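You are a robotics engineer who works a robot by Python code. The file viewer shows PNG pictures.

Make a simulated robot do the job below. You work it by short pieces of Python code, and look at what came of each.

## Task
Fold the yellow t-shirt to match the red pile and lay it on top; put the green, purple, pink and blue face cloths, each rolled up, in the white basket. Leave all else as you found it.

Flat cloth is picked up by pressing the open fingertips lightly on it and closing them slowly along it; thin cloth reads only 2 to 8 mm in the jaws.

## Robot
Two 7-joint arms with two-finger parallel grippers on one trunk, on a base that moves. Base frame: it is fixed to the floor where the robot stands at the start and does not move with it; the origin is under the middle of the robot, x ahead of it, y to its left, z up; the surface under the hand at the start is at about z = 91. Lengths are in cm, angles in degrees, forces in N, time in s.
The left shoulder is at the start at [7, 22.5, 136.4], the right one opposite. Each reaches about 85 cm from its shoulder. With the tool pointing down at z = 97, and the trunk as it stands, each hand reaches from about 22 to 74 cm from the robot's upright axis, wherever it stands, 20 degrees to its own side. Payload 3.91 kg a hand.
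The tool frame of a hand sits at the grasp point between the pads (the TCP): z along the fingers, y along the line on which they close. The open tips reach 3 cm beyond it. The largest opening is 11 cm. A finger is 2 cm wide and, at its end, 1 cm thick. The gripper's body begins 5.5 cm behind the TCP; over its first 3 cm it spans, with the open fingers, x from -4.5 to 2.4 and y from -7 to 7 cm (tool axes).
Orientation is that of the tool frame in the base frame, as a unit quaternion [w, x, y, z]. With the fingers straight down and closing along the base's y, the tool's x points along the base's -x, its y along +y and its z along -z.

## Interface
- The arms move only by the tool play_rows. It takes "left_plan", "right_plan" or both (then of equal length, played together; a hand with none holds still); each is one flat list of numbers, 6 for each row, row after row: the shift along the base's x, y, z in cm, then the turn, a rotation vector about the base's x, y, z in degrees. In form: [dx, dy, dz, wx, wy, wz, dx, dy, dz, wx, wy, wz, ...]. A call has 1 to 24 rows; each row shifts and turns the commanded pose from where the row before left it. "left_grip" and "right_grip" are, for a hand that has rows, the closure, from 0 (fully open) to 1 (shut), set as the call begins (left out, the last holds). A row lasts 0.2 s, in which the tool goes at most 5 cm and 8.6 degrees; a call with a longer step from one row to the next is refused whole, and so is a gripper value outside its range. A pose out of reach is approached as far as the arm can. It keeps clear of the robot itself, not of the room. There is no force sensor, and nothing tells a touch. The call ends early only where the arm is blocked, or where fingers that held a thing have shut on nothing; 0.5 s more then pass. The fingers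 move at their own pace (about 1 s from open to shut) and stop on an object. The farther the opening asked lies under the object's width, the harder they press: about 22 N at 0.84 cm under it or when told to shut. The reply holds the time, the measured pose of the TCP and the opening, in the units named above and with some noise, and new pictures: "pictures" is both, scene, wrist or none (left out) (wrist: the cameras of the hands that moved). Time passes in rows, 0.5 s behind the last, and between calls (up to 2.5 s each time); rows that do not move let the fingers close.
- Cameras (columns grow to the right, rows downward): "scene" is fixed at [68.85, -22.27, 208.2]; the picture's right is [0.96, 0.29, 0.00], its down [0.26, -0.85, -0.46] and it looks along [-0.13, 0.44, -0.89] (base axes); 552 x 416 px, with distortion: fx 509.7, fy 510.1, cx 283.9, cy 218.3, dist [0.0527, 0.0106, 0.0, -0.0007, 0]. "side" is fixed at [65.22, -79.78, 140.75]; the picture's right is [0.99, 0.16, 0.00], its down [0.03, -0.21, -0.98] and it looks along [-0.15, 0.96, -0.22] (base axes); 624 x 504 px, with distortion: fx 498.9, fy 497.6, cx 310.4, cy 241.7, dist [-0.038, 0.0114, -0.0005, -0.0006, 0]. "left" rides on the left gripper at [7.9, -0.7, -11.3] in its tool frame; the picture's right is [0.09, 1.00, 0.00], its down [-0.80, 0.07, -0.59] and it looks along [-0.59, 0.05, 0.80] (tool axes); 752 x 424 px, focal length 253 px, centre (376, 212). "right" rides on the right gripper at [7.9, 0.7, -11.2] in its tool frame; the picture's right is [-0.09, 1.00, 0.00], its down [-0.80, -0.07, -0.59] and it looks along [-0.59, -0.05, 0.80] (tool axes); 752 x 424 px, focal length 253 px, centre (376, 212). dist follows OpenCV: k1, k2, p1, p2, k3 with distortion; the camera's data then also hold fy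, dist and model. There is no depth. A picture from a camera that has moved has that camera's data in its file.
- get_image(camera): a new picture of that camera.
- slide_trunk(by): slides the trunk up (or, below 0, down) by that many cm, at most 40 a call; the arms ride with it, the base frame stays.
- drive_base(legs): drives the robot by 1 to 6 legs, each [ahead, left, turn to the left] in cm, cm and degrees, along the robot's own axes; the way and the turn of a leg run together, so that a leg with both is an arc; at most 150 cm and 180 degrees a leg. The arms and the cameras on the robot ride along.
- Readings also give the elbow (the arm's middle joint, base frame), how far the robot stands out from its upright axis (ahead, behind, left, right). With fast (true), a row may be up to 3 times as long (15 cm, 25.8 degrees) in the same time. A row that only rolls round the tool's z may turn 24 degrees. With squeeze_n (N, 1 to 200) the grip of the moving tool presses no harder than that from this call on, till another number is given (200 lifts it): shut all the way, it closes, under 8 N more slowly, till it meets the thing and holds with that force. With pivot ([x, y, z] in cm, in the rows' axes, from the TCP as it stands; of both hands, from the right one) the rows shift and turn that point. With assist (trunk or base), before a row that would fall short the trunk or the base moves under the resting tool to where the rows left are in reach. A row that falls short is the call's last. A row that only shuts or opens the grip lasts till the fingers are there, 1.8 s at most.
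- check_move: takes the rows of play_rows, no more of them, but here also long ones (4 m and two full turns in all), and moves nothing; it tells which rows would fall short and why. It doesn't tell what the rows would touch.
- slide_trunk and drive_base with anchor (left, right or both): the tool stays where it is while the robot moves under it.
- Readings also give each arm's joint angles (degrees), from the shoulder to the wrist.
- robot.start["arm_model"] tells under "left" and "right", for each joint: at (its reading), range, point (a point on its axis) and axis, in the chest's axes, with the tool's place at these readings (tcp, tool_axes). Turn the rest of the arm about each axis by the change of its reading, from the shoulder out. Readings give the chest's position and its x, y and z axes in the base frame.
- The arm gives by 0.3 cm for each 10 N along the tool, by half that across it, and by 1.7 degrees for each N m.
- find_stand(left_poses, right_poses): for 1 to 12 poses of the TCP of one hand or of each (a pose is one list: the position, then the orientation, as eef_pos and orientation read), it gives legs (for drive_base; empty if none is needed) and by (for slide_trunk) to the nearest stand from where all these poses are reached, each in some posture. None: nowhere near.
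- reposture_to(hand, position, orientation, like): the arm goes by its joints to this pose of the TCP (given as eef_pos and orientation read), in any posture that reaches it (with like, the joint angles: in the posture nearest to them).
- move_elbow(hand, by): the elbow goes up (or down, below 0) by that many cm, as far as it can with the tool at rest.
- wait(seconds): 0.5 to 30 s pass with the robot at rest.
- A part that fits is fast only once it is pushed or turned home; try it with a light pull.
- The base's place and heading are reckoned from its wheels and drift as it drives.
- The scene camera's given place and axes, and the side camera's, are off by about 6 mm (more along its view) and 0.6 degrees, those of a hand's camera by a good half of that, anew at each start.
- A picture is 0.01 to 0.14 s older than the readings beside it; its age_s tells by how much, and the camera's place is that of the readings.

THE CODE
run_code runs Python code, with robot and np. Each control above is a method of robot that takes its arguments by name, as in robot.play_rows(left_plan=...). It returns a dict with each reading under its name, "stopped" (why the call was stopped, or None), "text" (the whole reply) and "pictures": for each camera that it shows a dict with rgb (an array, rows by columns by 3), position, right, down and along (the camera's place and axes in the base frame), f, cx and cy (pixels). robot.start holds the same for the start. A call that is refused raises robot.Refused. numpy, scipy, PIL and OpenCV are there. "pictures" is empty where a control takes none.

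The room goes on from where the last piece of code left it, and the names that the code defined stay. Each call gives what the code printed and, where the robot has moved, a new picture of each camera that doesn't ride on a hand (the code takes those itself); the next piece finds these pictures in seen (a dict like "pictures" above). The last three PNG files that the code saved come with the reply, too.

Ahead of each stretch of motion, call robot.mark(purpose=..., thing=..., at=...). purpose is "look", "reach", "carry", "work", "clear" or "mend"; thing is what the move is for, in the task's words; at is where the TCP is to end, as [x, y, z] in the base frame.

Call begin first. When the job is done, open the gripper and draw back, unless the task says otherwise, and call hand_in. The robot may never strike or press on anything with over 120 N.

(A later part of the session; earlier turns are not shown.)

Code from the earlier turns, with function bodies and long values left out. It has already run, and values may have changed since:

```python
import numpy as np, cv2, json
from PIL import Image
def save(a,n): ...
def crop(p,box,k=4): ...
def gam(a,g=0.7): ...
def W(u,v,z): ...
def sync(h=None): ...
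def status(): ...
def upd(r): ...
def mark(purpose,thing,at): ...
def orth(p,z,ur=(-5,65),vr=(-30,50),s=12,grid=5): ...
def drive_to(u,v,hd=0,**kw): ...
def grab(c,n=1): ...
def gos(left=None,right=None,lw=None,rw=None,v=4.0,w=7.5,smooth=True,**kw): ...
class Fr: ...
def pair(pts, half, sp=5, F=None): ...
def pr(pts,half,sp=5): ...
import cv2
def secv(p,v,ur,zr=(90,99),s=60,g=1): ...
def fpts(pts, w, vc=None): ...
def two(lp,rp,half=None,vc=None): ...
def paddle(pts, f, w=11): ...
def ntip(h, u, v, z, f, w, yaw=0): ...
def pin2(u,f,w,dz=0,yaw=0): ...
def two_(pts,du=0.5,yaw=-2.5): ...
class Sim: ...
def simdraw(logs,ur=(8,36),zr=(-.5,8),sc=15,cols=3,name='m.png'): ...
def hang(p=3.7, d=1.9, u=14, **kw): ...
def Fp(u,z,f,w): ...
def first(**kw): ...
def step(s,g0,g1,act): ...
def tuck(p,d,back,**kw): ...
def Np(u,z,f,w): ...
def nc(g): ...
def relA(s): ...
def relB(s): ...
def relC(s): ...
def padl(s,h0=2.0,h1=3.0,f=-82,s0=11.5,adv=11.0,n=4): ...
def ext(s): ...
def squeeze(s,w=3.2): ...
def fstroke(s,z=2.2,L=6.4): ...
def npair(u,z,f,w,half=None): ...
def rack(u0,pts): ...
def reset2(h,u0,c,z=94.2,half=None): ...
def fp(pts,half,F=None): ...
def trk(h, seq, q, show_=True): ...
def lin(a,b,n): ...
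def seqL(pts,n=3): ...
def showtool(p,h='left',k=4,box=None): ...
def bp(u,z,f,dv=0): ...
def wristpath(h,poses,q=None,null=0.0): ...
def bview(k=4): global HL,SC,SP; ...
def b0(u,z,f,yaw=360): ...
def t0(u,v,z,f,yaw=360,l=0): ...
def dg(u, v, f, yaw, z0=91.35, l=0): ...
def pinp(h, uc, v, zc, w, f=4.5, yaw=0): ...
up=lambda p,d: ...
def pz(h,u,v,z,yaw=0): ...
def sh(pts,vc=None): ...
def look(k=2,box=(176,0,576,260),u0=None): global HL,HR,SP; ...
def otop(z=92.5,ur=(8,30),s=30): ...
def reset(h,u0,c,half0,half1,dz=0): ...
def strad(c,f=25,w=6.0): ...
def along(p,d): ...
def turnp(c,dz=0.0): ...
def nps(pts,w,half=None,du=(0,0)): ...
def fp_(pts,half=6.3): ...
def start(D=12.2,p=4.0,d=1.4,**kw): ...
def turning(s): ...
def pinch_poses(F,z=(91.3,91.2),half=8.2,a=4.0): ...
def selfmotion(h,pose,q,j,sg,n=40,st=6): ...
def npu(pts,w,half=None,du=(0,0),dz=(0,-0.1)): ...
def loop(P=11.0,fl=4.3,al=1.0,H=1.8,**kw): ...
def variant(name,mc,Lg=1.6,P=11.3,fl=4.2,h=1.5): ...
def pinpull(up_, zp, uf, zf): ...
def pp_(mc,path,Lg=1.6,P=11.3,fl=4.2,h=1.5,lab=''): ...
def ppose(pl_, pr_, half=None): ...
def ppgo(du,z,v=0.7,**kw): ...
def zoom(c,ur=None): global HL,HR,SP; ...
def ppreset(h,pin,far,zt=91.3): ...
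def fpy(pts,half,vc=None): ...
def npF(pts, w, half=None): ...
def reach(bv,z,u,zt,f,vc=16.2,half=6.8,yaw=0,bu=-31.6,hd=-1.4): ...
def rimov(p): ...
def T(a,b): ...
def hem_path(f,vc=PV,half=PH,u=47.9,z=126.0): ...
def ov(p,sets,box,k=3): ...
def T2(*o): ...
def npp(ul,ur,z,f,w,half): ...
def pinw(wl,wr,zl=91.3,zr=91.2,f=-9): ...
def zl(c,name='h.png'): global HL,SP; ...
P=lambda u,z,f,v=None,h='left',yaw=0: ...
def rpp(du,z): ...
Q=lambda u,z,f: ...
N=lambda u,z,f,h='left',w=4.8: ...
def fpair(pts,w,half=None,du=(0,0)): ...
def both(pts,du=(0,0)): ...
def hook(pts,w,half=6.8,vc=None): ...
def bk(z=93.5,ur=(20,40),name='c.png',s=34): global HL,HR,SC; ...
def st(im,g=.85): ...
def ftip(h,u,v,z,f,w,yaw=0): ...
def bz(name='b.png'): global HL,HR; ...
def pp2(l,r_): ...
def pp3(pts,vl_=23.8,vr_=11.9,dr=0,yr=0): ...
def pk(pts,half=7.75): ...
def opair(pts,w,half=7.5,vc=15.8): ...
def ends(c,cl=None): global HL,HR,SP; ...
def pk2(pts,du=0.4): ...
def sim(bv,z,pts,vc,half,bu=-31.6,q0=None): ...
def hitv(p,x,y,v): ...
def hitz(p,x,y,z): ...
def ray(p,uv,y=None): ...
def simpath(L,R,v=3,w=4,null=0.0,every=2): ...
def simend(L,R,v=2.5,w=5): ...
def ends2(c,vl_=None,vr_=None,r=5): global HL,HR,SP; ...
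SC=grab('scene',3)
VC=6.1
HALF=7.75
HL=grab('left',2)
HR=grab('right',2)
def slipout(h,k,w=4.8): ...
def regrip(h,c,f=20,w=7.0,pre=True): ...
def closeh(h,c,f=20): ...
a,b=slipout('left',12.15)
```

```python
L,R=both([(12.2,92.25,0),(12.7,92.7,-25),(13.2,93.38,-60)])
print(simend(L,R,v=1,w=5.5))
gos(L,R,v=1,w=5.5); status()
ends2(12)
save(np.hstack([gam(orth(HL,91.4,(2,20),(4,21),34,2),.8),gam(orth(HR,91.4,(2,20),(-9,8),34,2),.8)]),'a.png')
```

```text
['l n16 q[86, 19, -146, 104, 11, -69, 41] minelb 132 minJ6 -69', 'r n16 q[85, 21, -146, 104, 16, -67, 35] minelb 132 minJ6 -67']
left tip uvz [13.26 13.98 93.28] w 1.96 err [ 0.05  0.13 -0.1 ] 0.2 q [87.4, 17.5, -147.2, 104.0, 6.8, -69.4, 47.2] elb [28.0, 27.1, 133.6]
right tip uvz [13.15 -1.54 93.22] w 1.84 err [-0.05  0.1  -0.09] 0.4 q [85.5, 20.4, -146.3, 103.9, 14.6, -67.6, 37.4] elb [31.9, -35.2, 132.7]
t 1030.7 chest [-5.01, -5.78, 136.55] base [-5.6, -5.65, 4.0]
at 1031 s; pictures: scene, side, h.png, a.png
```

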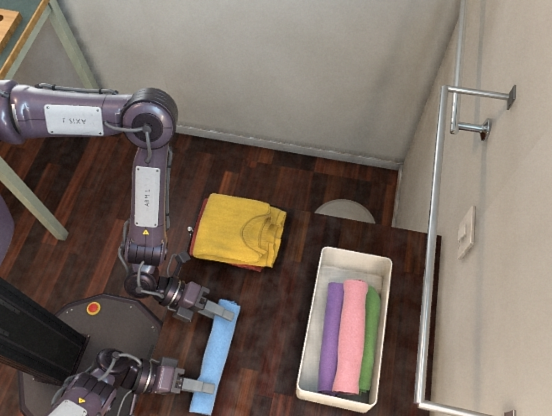

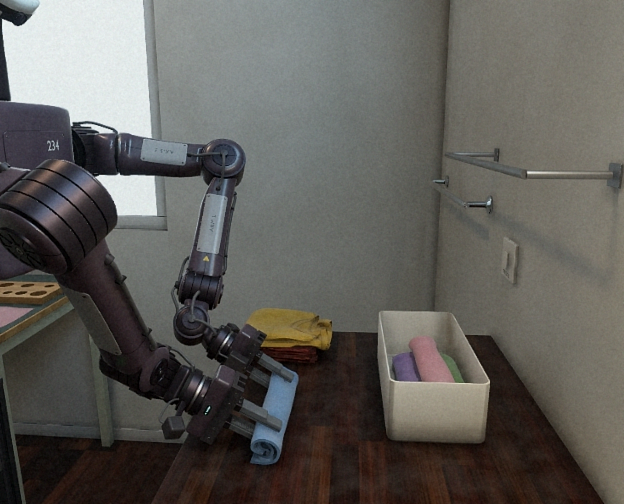

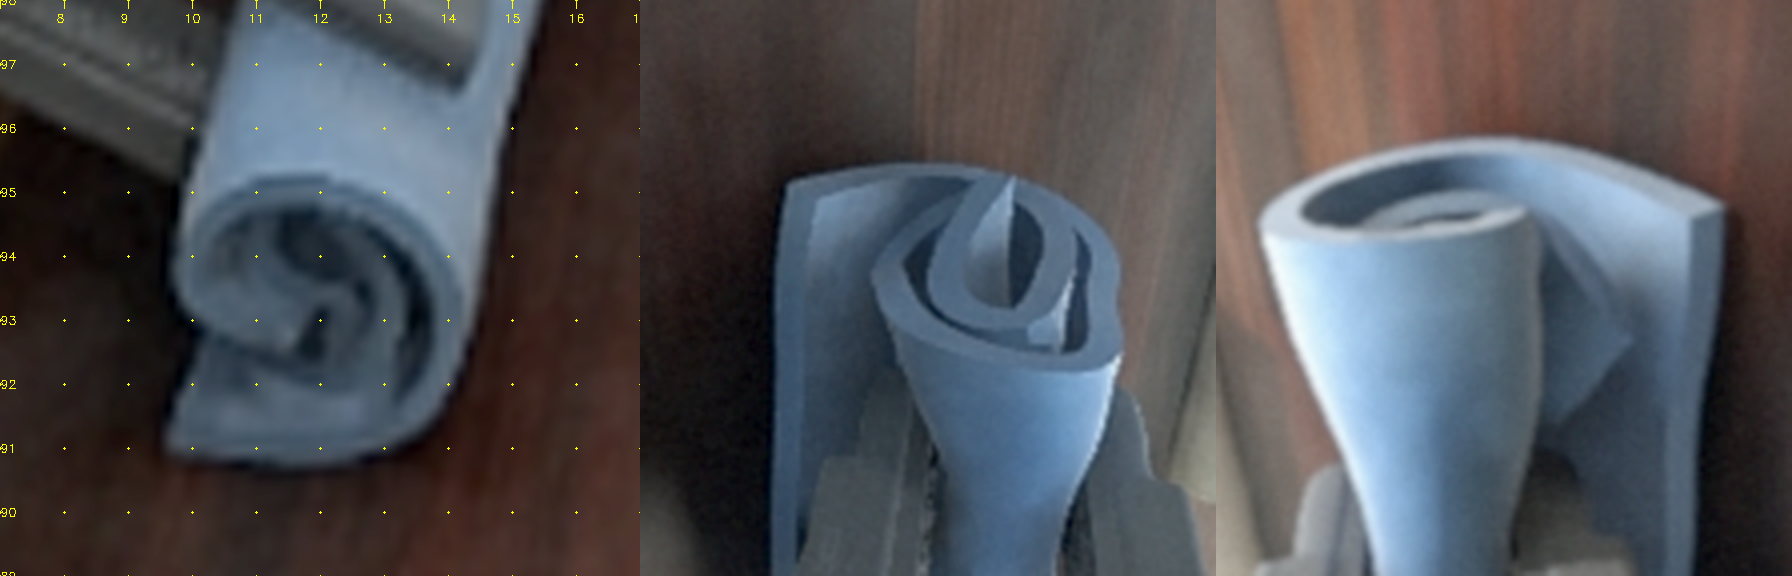

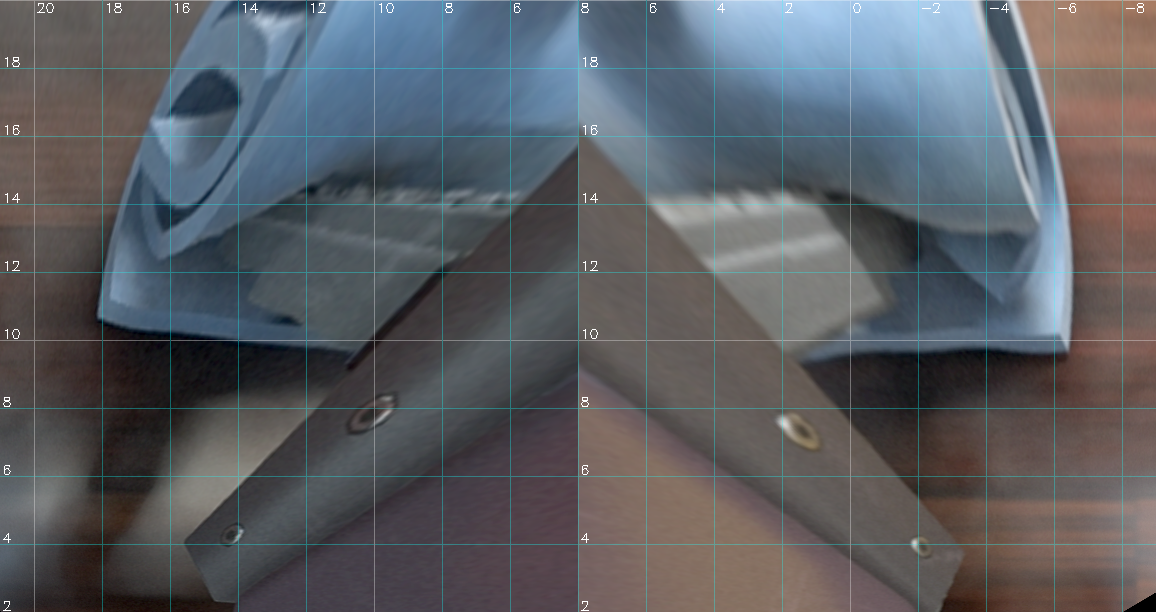

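```python
k=12.2
gos(right=[N(k,91.9,-60,'right')],rw=4.8,v=0.7,w=5.5)
gos(right=[N(k-.4,92.05,-59,'right'),N(k-2.1,92.5,-54,'right'),N(k-3.1,93.9,-44,'right'),Q(12.0,97.8,-22)],v=1.3,w=5.5); status()
ends2(12)
save(np.hstack([gam(orth(HL,91.4,(2,20),(4,21),34,2),.8),gam(orth(HR,92.6,(2,20),(-9,8),34,2),.8)]),'a.png')
```

```text
left tip uvz [13.26 13.98 93.28] w 1.96 err [ 0.05  0.12 -0.1 ] 0.2 q [87.4, 17.6, -147.2, 104.1, 6.8, -69.5, 47.2] elb [28.0, 27.1, 133.6]
right tip uvz [12.01 -1.55 97.66] w 4.84 err [-0.01  0.11 -0.14] 0.3 q [76.2, 34.0, -94.1, 101.0, -64.7, -31.1, 58.6] elb [29.2, -41.1, 130.2]
t 1034.0 chest [-4.98, -5.78, 136.53] base [-5.6, -5.65, 4.0]
at 1034 s; pictures: scene, side, h.png, a.png
```

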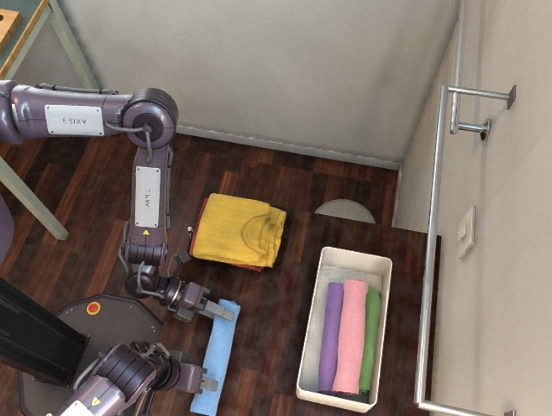

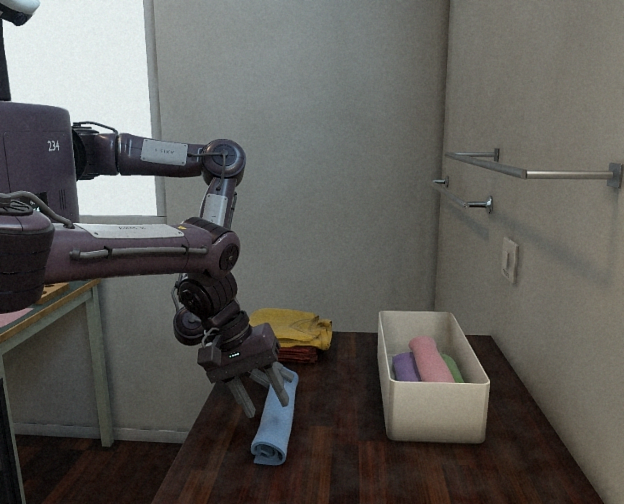

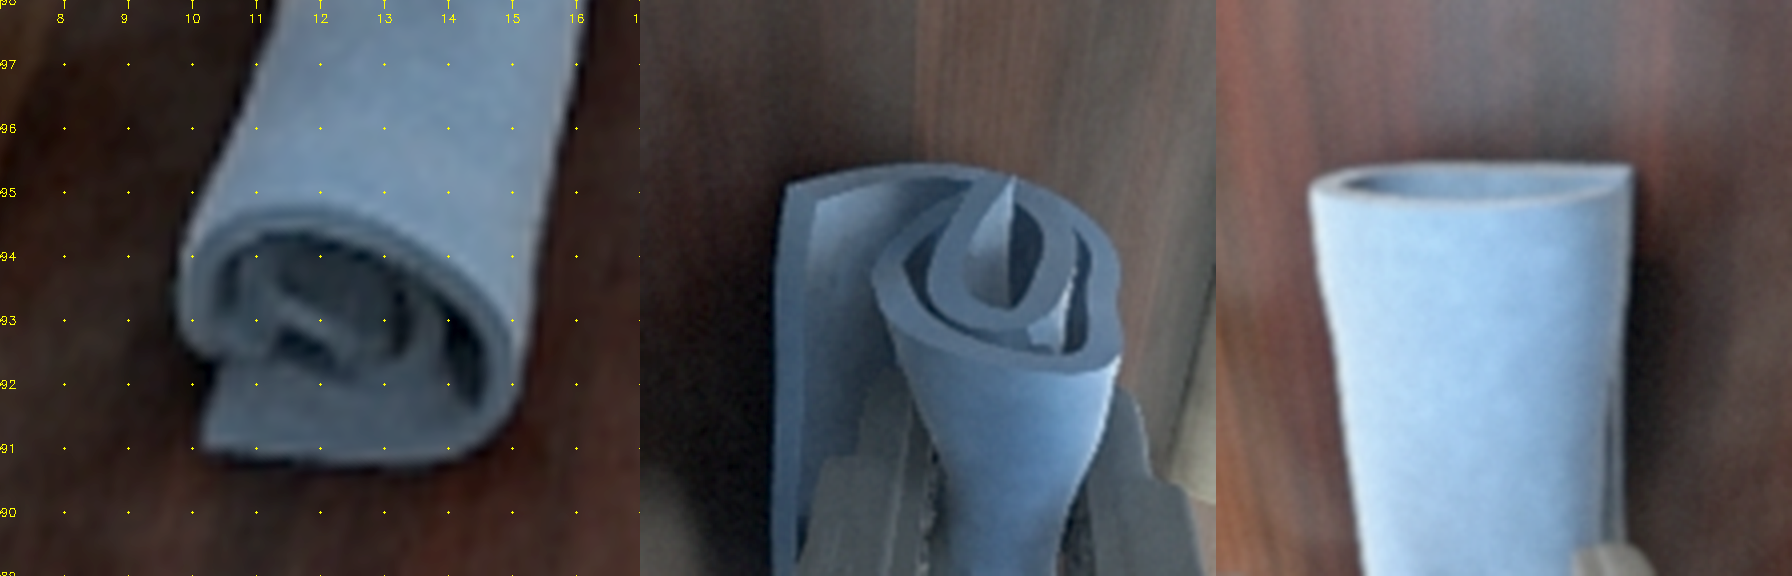

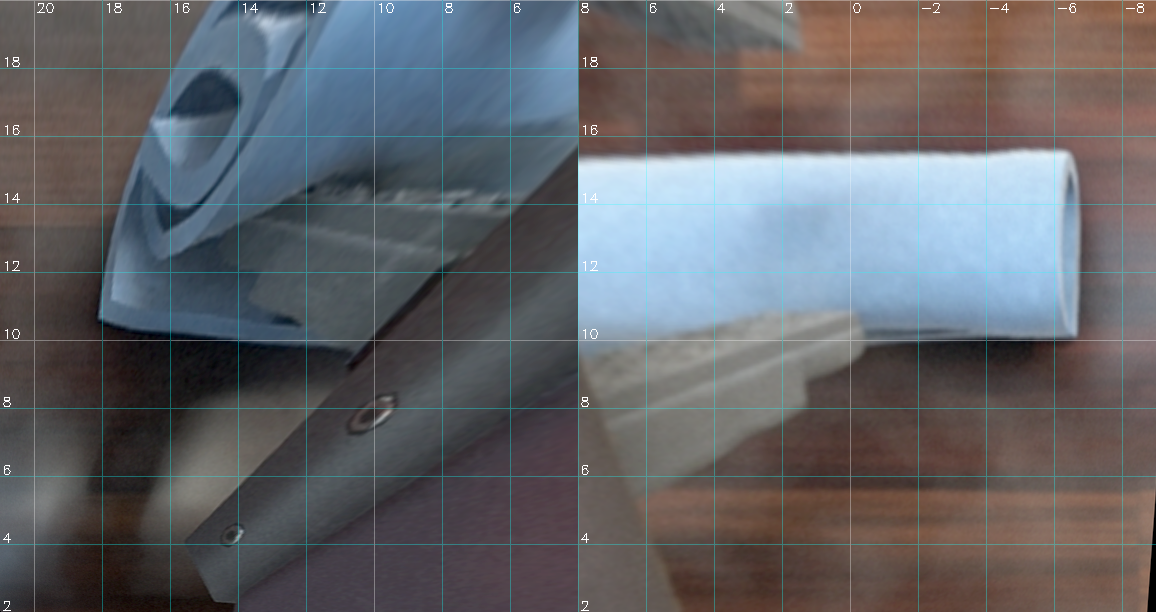

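```python
SP=grab('side',16)
im=secv(SP,-6.3,(9,16),(90,96),130)
g=cv2.cvtColor(im,cv2.COLOR_RGB2GRAY).astype(float)
bl=cv2.GaussianBlur(g,(0,0),22); sh_=np.clip((g+1.5*(g-bl)-25)*2.2,0,255).astype(np.uint8)
save(np.hstack([st(im),np.dstack([sh_]*3)]),'a.png')
```

```text
at 1034 s; pictures: a.png
```

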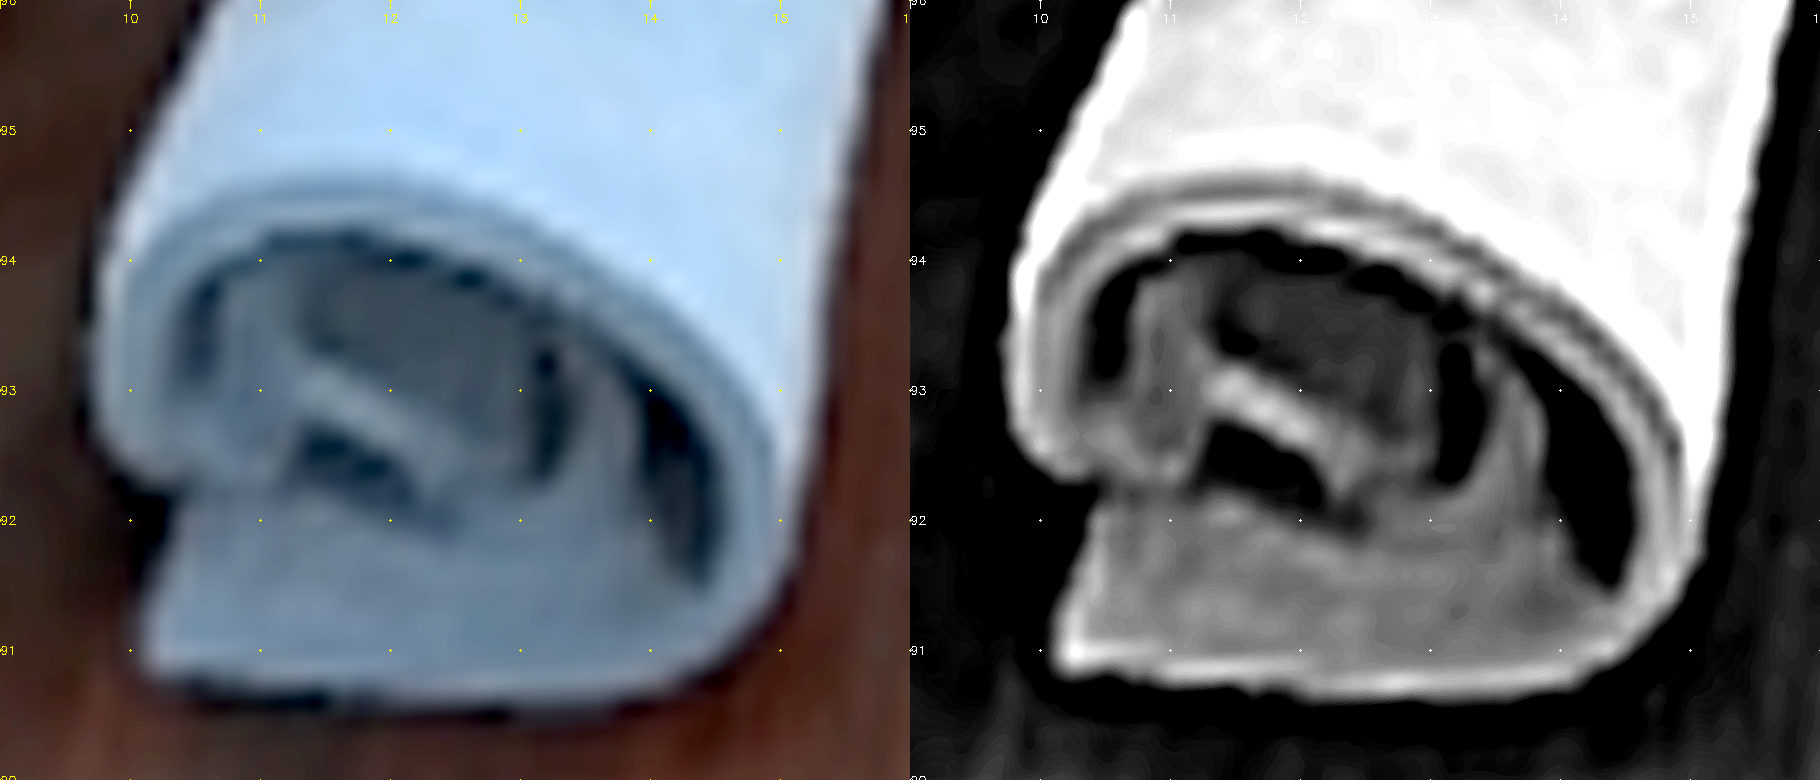

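```python
regrip('right',12.5,f=19)
def closeh(h,c,f=20,w=2.0):
    G=P if h=='left' else Q; dz=0 if h=='left' else -.05; k='lw' if h=='left' else 'rw'
    sn=np.sin(np.radians(f))
    gos(**{h:[G(c-.15,91.25+3.4*sn+dz,f)],k:4.8},v=0.5,w=4.5)
    gos(**{h:[G(c-.45,91.3+(w/2+1)*sn+dz,f)],k:w},v=0.25,w=4.5); status()
closeh('right',12.5,f=19,w=2.2)
ends2(12)
```

```text
left tip uvz [13.25 14.04 93.29] w 1.96 err [ 0.03  0.19 -0.09] 0.2 q [87.5, 17.6, -147.2, 104.3, 6.8, -69.5, 47.2] elb [28.0, 27.2, 133.6]
right tip uvz [12.68 -1.39 92.54] w 7.06 err [ 0.26  0.3  -0.07] 0.4 q [82.5, -0.7, -120.9, 37.3, -76.3, 34.8, 39.2] elb [32.3, -23.6, 131.6]
t 1036.5 chest [-4.95, -5.68, 136.49] base [-5.6, -5.65, 4.0]
left tip uvz [13.27 14.04 93.28] w 1.96 err [ 0.05  0.19 -0.1 ] 0.2 q [87.5, 17.6, -147.2, 104.3, 6.8, -69.5, 47.2] elb [28.0, 27.2, 133.6]
right tip uvz [12.28 -1.46 91.82] w 2.2 err [ 0.23  0.21 -0.12] 0.4 q [81.7, -0.4, -120.6, 37.5, -75.8, 34.4, 39.1] elb [32.3, -23.8, 131.2]
t 1038.9 chest [-4.93, -5.7, 136.48] base [-5.6, -5.65, 4.0]
at 1039 s; pictures: scene, side, h.png
```

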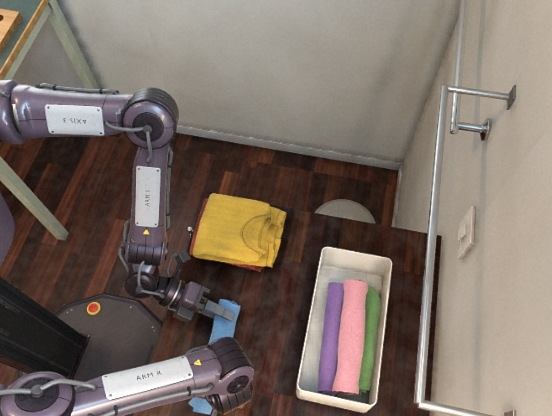

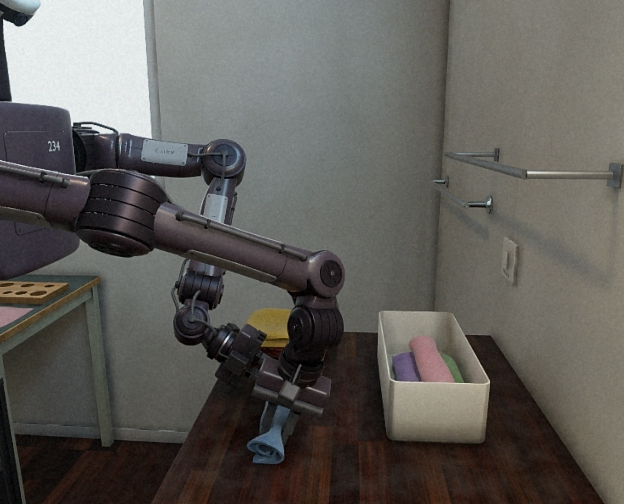

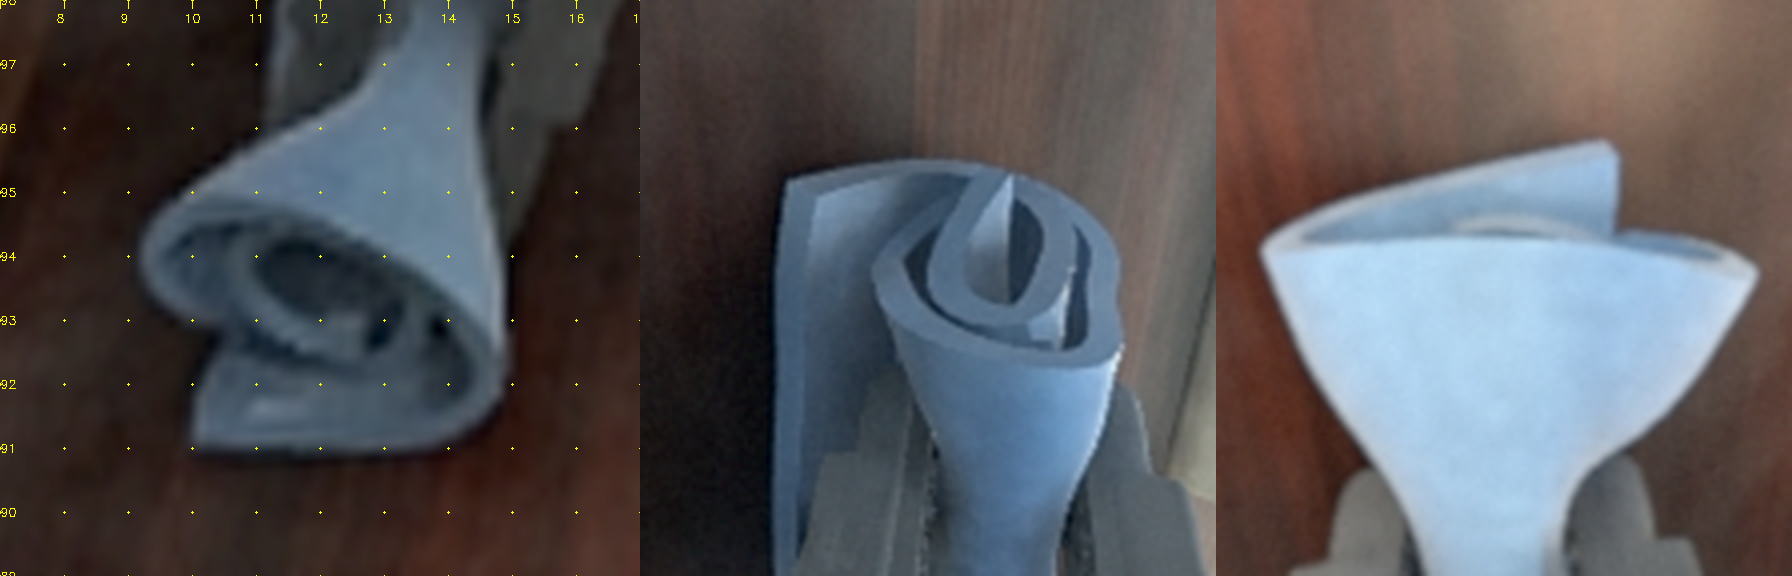

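```python
k=12.2
gos(left=[N(k,91.9,-60,'left')],lw=4.8,v=0.7,w=5.5)
gos(left=[N(k-.4,92.05,-59,'left'),N(k-2.1,92.5,-54,'left'),N(k-3.1,93.9,-44,'left'),P(12.0,97.8,-22)],v=1.3,w=5.5); status()
ends2(12)
save(np.hstack([gam(orth(HL,92.8,(2,20),(4,21),34,2),.8),gam(orth(HR,92.6,(2,20),(-9,8),34,2),.8)]),'a.png')
```

```text
left tip uvz [12.07 14.03 97.66] w 4.75 err [ 0.06  0.18 -0.14] 0.1 q [79.1, 33.4, -97.5, 101.3, -63.7, -29.6, 61.5] elb [24.4, 33.7, 131.3]
right tip uvz [12.28 -1.45 91.82] w 2.2 err [ 0.23  0.22 -0.12] 0.4 q [81.7, -0.4, -120.6, 37.6, -75.8, 34.4, 39.1] elb [32.3, -23.8, 131.2]
t 1042.8 chest [-4.92, -5.67, 136.48] base [-5.6, -5.65, 4.0]
at 1043 s; pictures: scene, side, h.png, a.png
```

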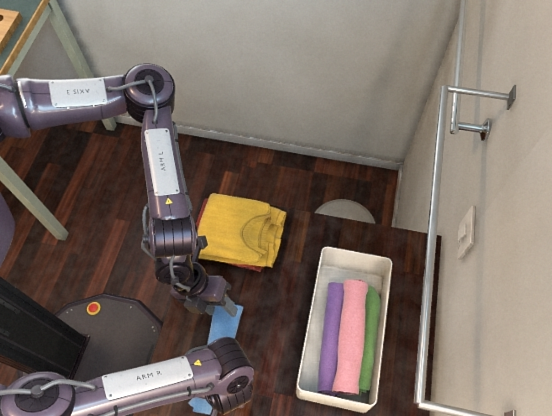

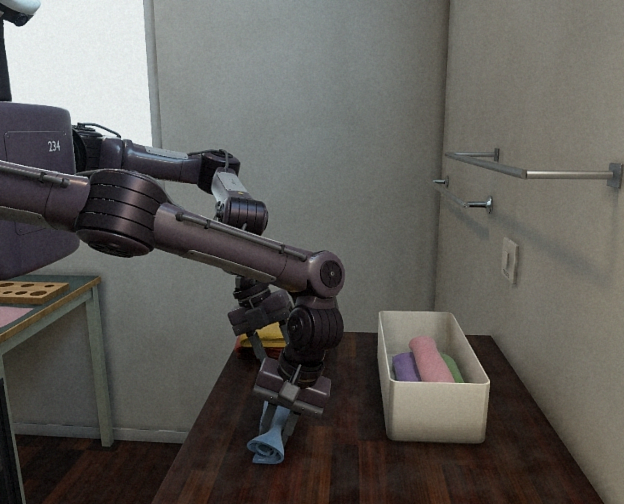

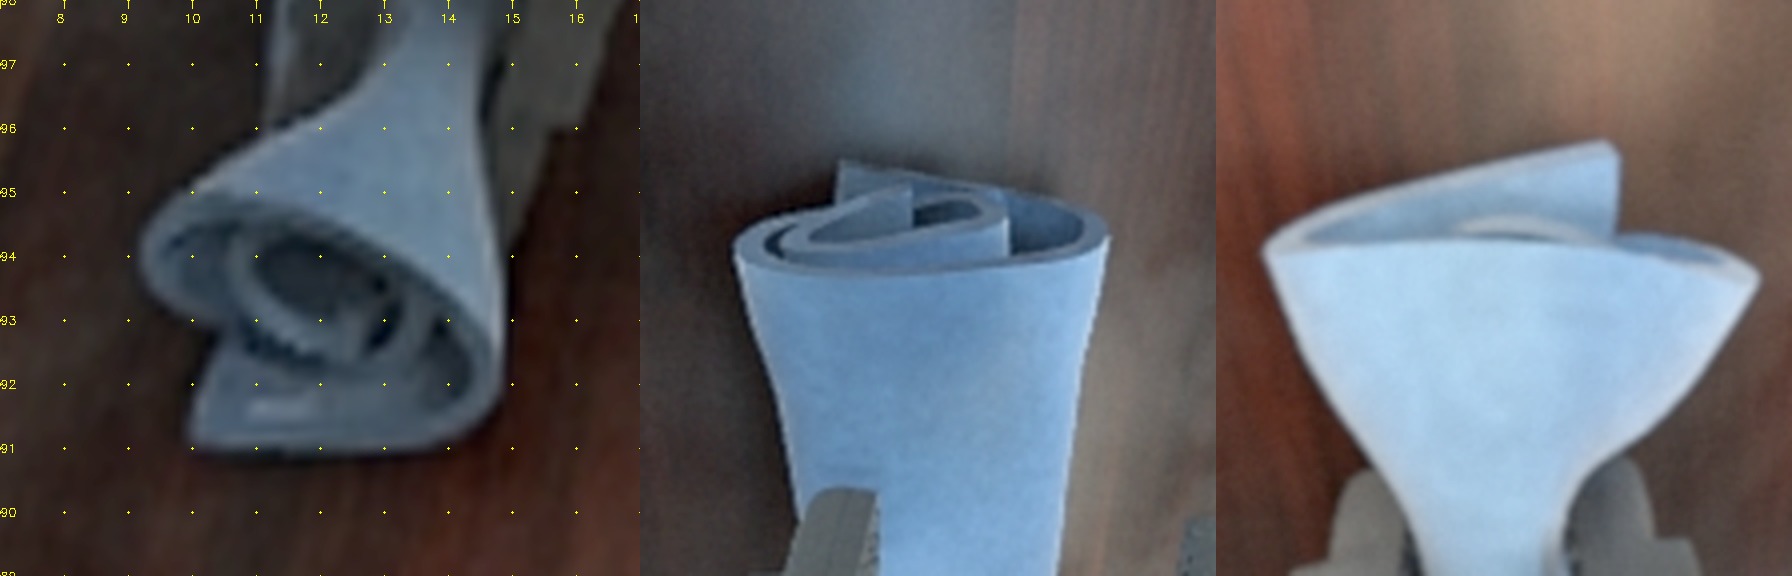

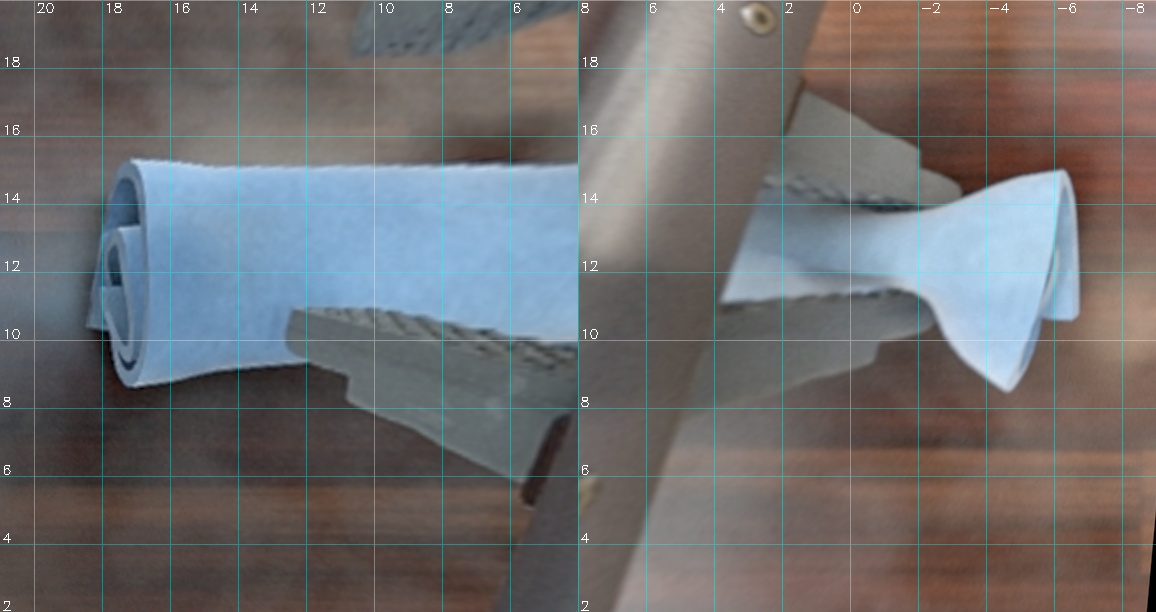

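```python
regrip('left',11.9,f=19,w=7.2)
closeh('left',12.2,f=19,w=2.2)
ends2(12)
save(np.hstack([gam(orth(HL,92.0,(2,20),(4,21),34,2),.8),gam(orth(HR,92.0,(2,20),(-9,8),34,2),.8)]),'a.png')
```

```text
left tip uvz [12.03 13.86 92.6 ] w 7.15 err [ 0.23  0.02 -0.09] 0.2 q [84.1, 2.7, -120.6, 44.7, -73.4, 33.8, 44.7] elb [29.6, 18.9, 132.4]
right tip uvz [12.29 -1.48 91.84] w 2.18 err [ 0.24  0.19 -0.1 ] 0.4 q [81.7, -0.3, -120.4, 37.6, -75.9, 34.2, 39.1] elb [32.3, -23.8, 131.2]
t 1045.4 chest [-4.88, -5.73, 136.52] base [-5.6, -5.65, 4.0]
left tip uvz [11.77 13.99 91.88] w 2.11 err [ 0.    0.15 -0.1 ] 0.2 q [83.3, 3.3, -120.2, 45.2, -72.7, 32.9, 44.8] elb [29.5, 19.2, 132.0]
right tip uvz [12.31 -1.46 91.82] w 2.18 err [ 0.26  0.21 -0.12] 0.4 q [81.6, -0.6, -120.6, 37.2, -75.9, 34.5, 38.9] elb [32.3, -23.7, 131.1]
t 1048.3 chest [-4.89, -5.75, 136.51] base [-5.6, -5.65, 4.0]
at 1048 s; pictures: scene, side, h.png, a.png
```

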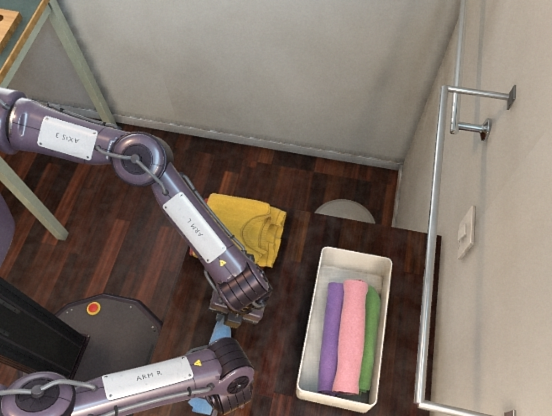

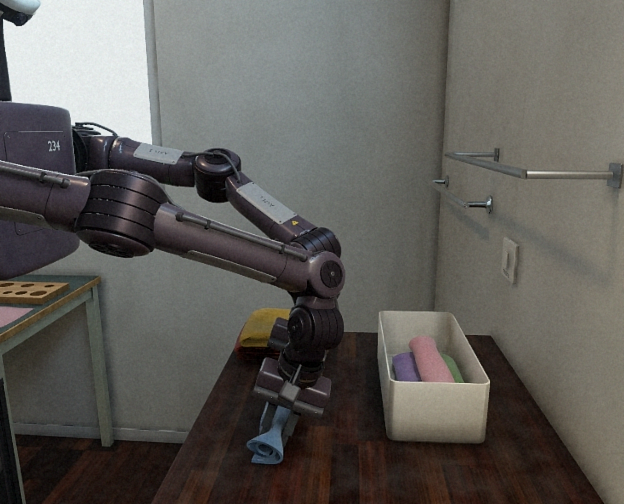

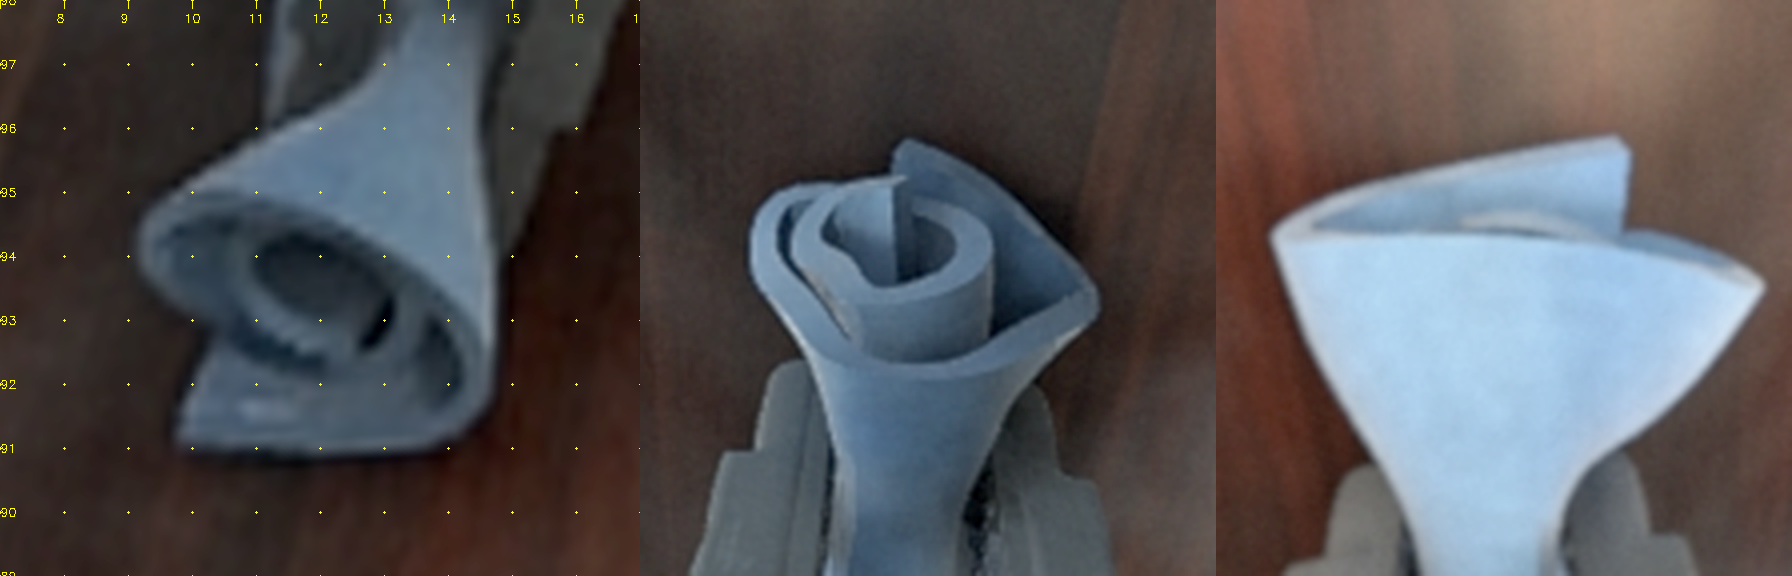

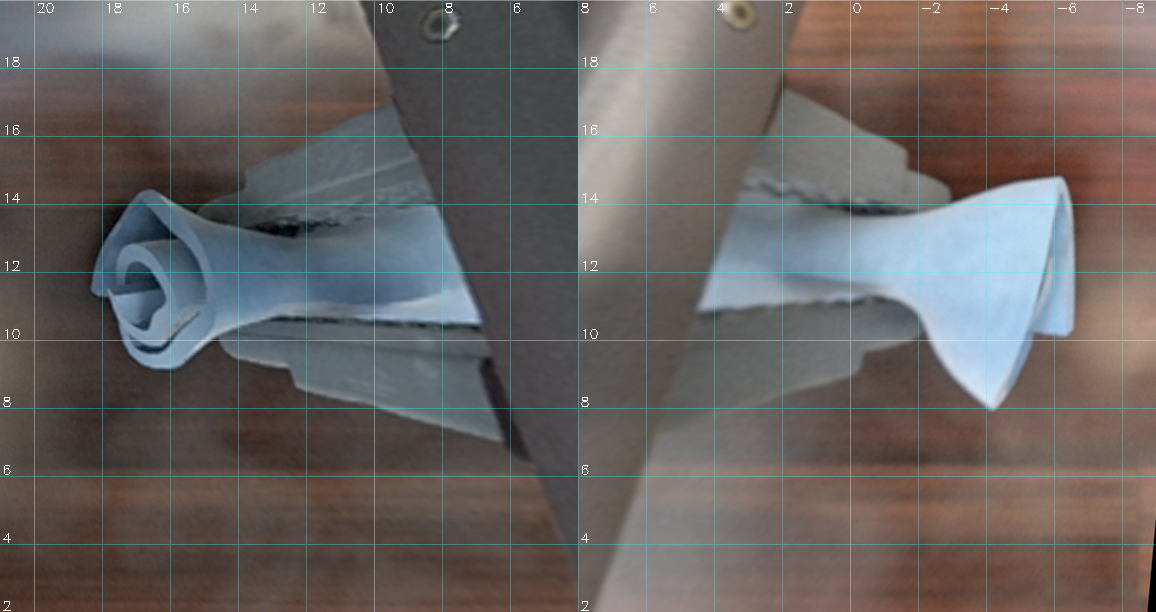

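```python
mark('carry','blue face cloth',W(35.3,15.2,96.8))
L,R=pair([(12.0,VC,95,15),(13.2,VC,103,5),(16,VC,112,-4),(18,VC,118.6,-8)],HALF)
print(simend(L,R,v=3,w=5))
gos(L,R,v=3,w=5); status()
ends2(18)
drive_to(-31.6,15.3,0)
upd(robot.slide_trunk(by=-10.5)); sync(); status()
HL=grab('left',3); HR=grab('right',3); SP=grab('side',4); SC=grab('scene',3)
save(np.hstack([gam(crop(HL,(176,0,576,260),2),.8),gam(crop(HR,(176,0,576,260),2),.8)]),'h.png')
save(np.hstack([secv(SP,3,(20,48),(98,114),40),gam(orth(SC,102,(20,50),(-4,36),21.4,2),.9)[:640]])[:, :1890],'a.png')
```

```text
['l n11 q[112, 21, -103, 78, -80, 17, 58] minelb 133 minJ6 0', 'r n11 q[110, 21, -100, 76, -83, 15, 55] minelb 132 minJ6 0']
left tip uvz [ 17.88  14.04 118.5 ] w 2.25 err [-0.12  0.17 -0.1 ] 0.3 q [119.1, 19.4, -114.0, 81.4, -71.9, 24.1, 62.8] elb [24.8, 27.2, 149.9]
right tip uvz [ 17.98  -1.51 118.49] w 2.12 err [-0.03  0.13 -0.11] 0.2 q [119.9, 18.9, -115.7, 81.1, -70.1, 25.6, 62.2] elb [29.0, -34.0, 150.3]
t 1051.4 chest [-4.9, -5.75, 136.54] base [-5.6, -5.65, 4.0]
Traceback (most recent call last):
  File "code425", line 5, in <module>
    ends2(18)
    ~~~~~^^^^
  File "code397", line 9, in ends2
    out.append(gam(crop(p,(x-72,y-44,x+72,y+100),4),.75)[:576])
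                   ~~~~^^^^^^^^^^^^^^^^^^^^^^^^^^^^
  File "code2", line 53, in crop
    return np.array(Image.fromarray(np.ascontiguousarray(a)).resize((a.shape[1]*k,a.shape[0]*k),Image.LANCZOS))
                    ~~~~~~~~~~~~~~~~~~~~~~~~~~~~~~~~~~~~~~~~~~~~~~~^^^^^^^^^^^^^^^^^^^^^^^^^^^^^^^^^^^^^^^^^^^
ValueError: height and width must be > 0
at 1052 s; pictures: scene, side
```

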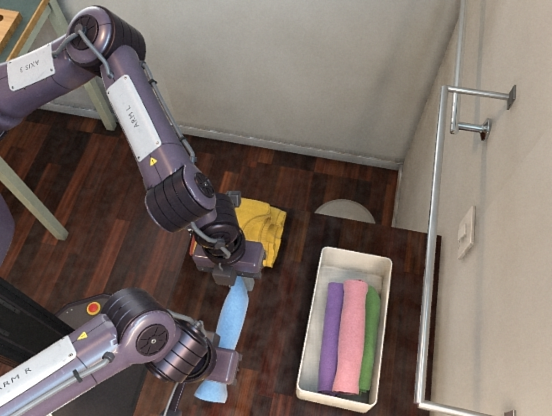

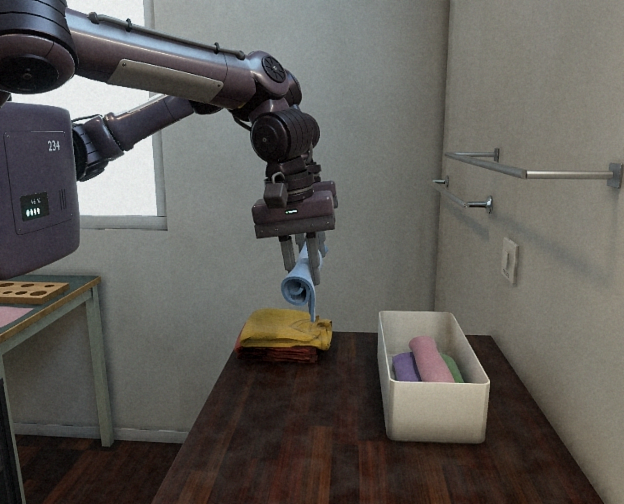

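```python
drive_to(-31.6,15.3,0)
upd(robot.slide_trunk(by=-10.5)); sync(); status()
HL=grab('left',3); HR=grab('right',3); SP=grab('side',4); SC=grab('scene',3)
save(np.hstack([gam(crop(HL,(176,0,576,260),2),.8),gam(crop(HR,(176,0,576,260),2),.8)]),'h.png')
a1=secv(SP,3,(20,44),(98,114),40); a2=gam(orth(SC,102,(20,50),(-4,36),21.4,2),.9)
n=min(a1.shape[0],a2.shape[0]); save(np.hstack([a1[:n],a2[:n]])[:, :1890],'a.png')
```

```text
leg [8.65, 8.51, 0.5]
left tip uvz [ 26.44  23.21 108.09] w 2.25 err [0. 0. 0.] 0.0 q [119.3, 19.4, -114.1, 81.3, -71.9, 24.4, 62.8] elb [32.5, 36.7, 139.4]
right tip uvz [ 26.67   7.63 108.05] w 2.12 err [0. 0. 0.] 0.0 q [120.0, 18.8, -115.7, 81.0, -70.2, 25.8, 62.1] elb [37.2, -24.3, 139.8]
t 1055.6 chest [2.98, 3.51, 126.0] base [2.39, 3.47, 4.4]
at 1056 s; pictures: scene, side, h.png, a.png
```

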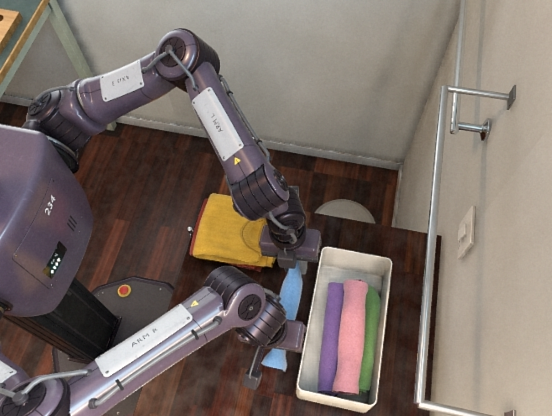

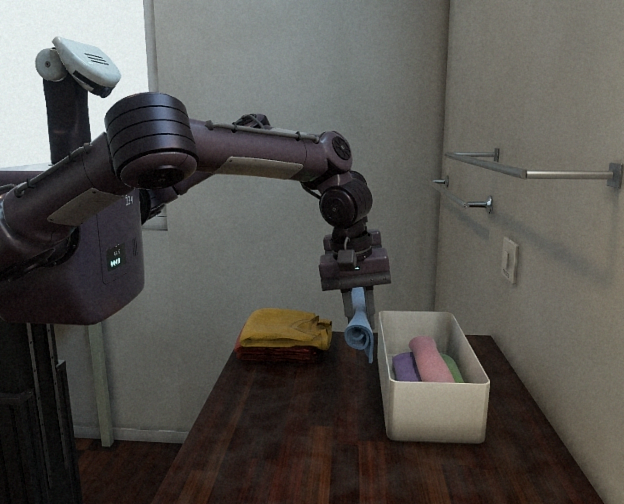

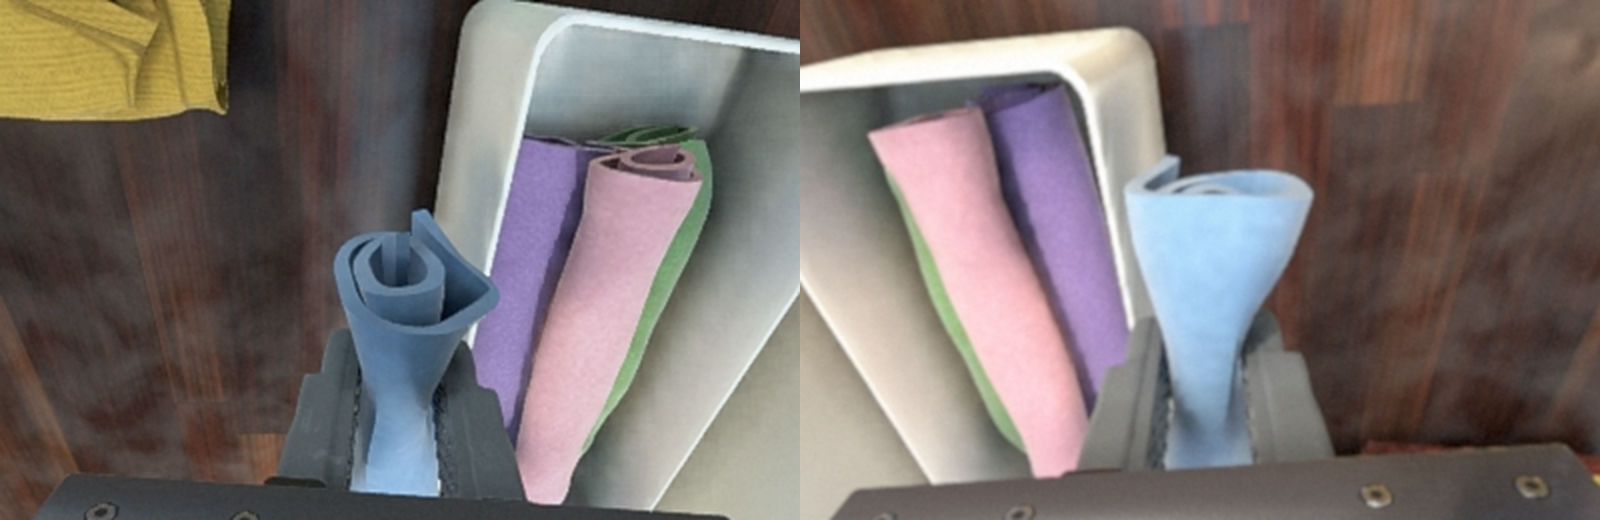

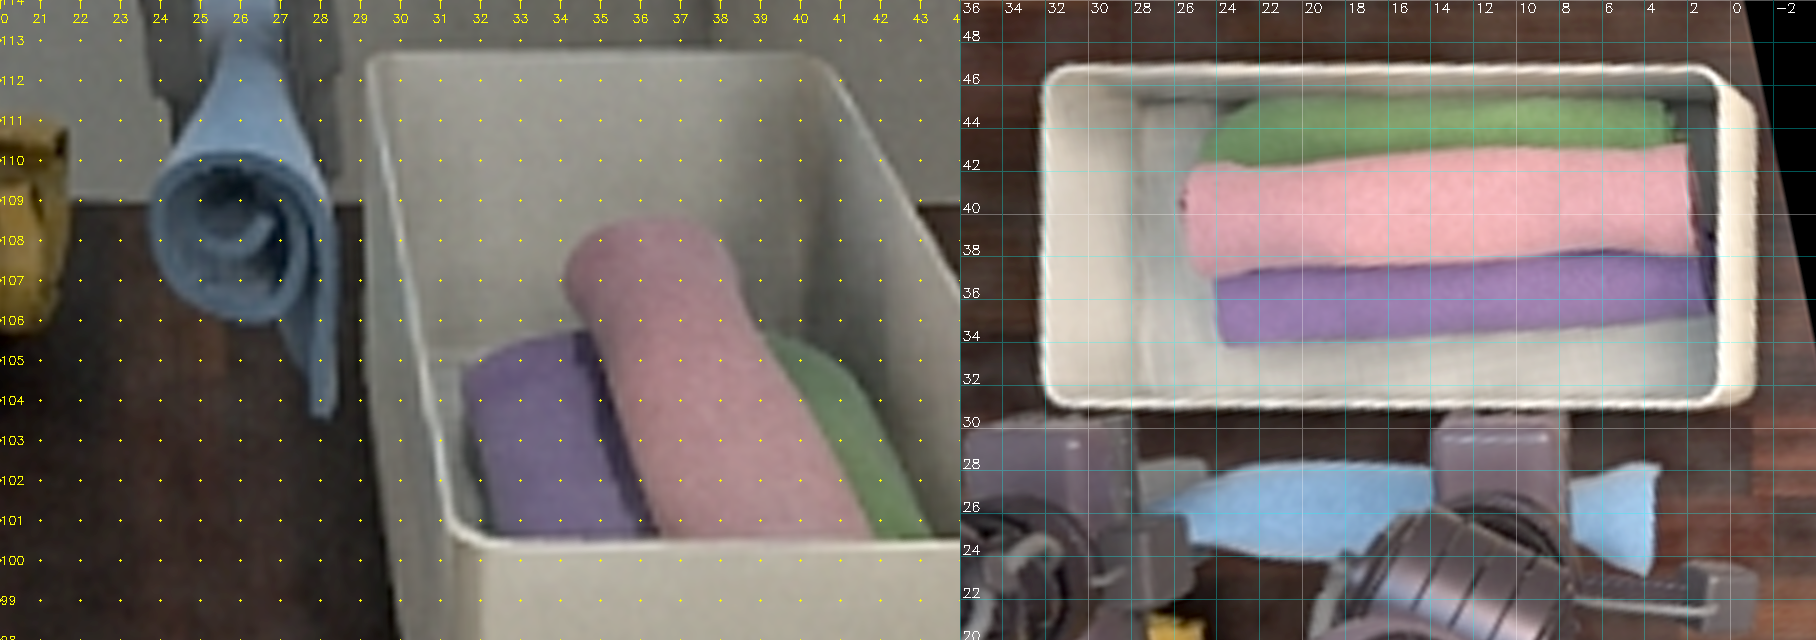

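```python
save(np.hstack([gam(orth(HL,102,(26,50),(16,35),26,2),.9),gam(orth(HR,102,(26,50),(-3,16),26,2),.9),]),'a.png')
save(np.hstack([gam(orth(HL,95,(26,50),(16,35),26,2),.9),gam(orth(HR,95,(26,50),(-3,16),26,2),.9),gam(orth(SC,94,(26,50),(0,32),26,2),.9)]),'b.png')
```

```text
at 1056 s; pictures: a.png, b.png
```

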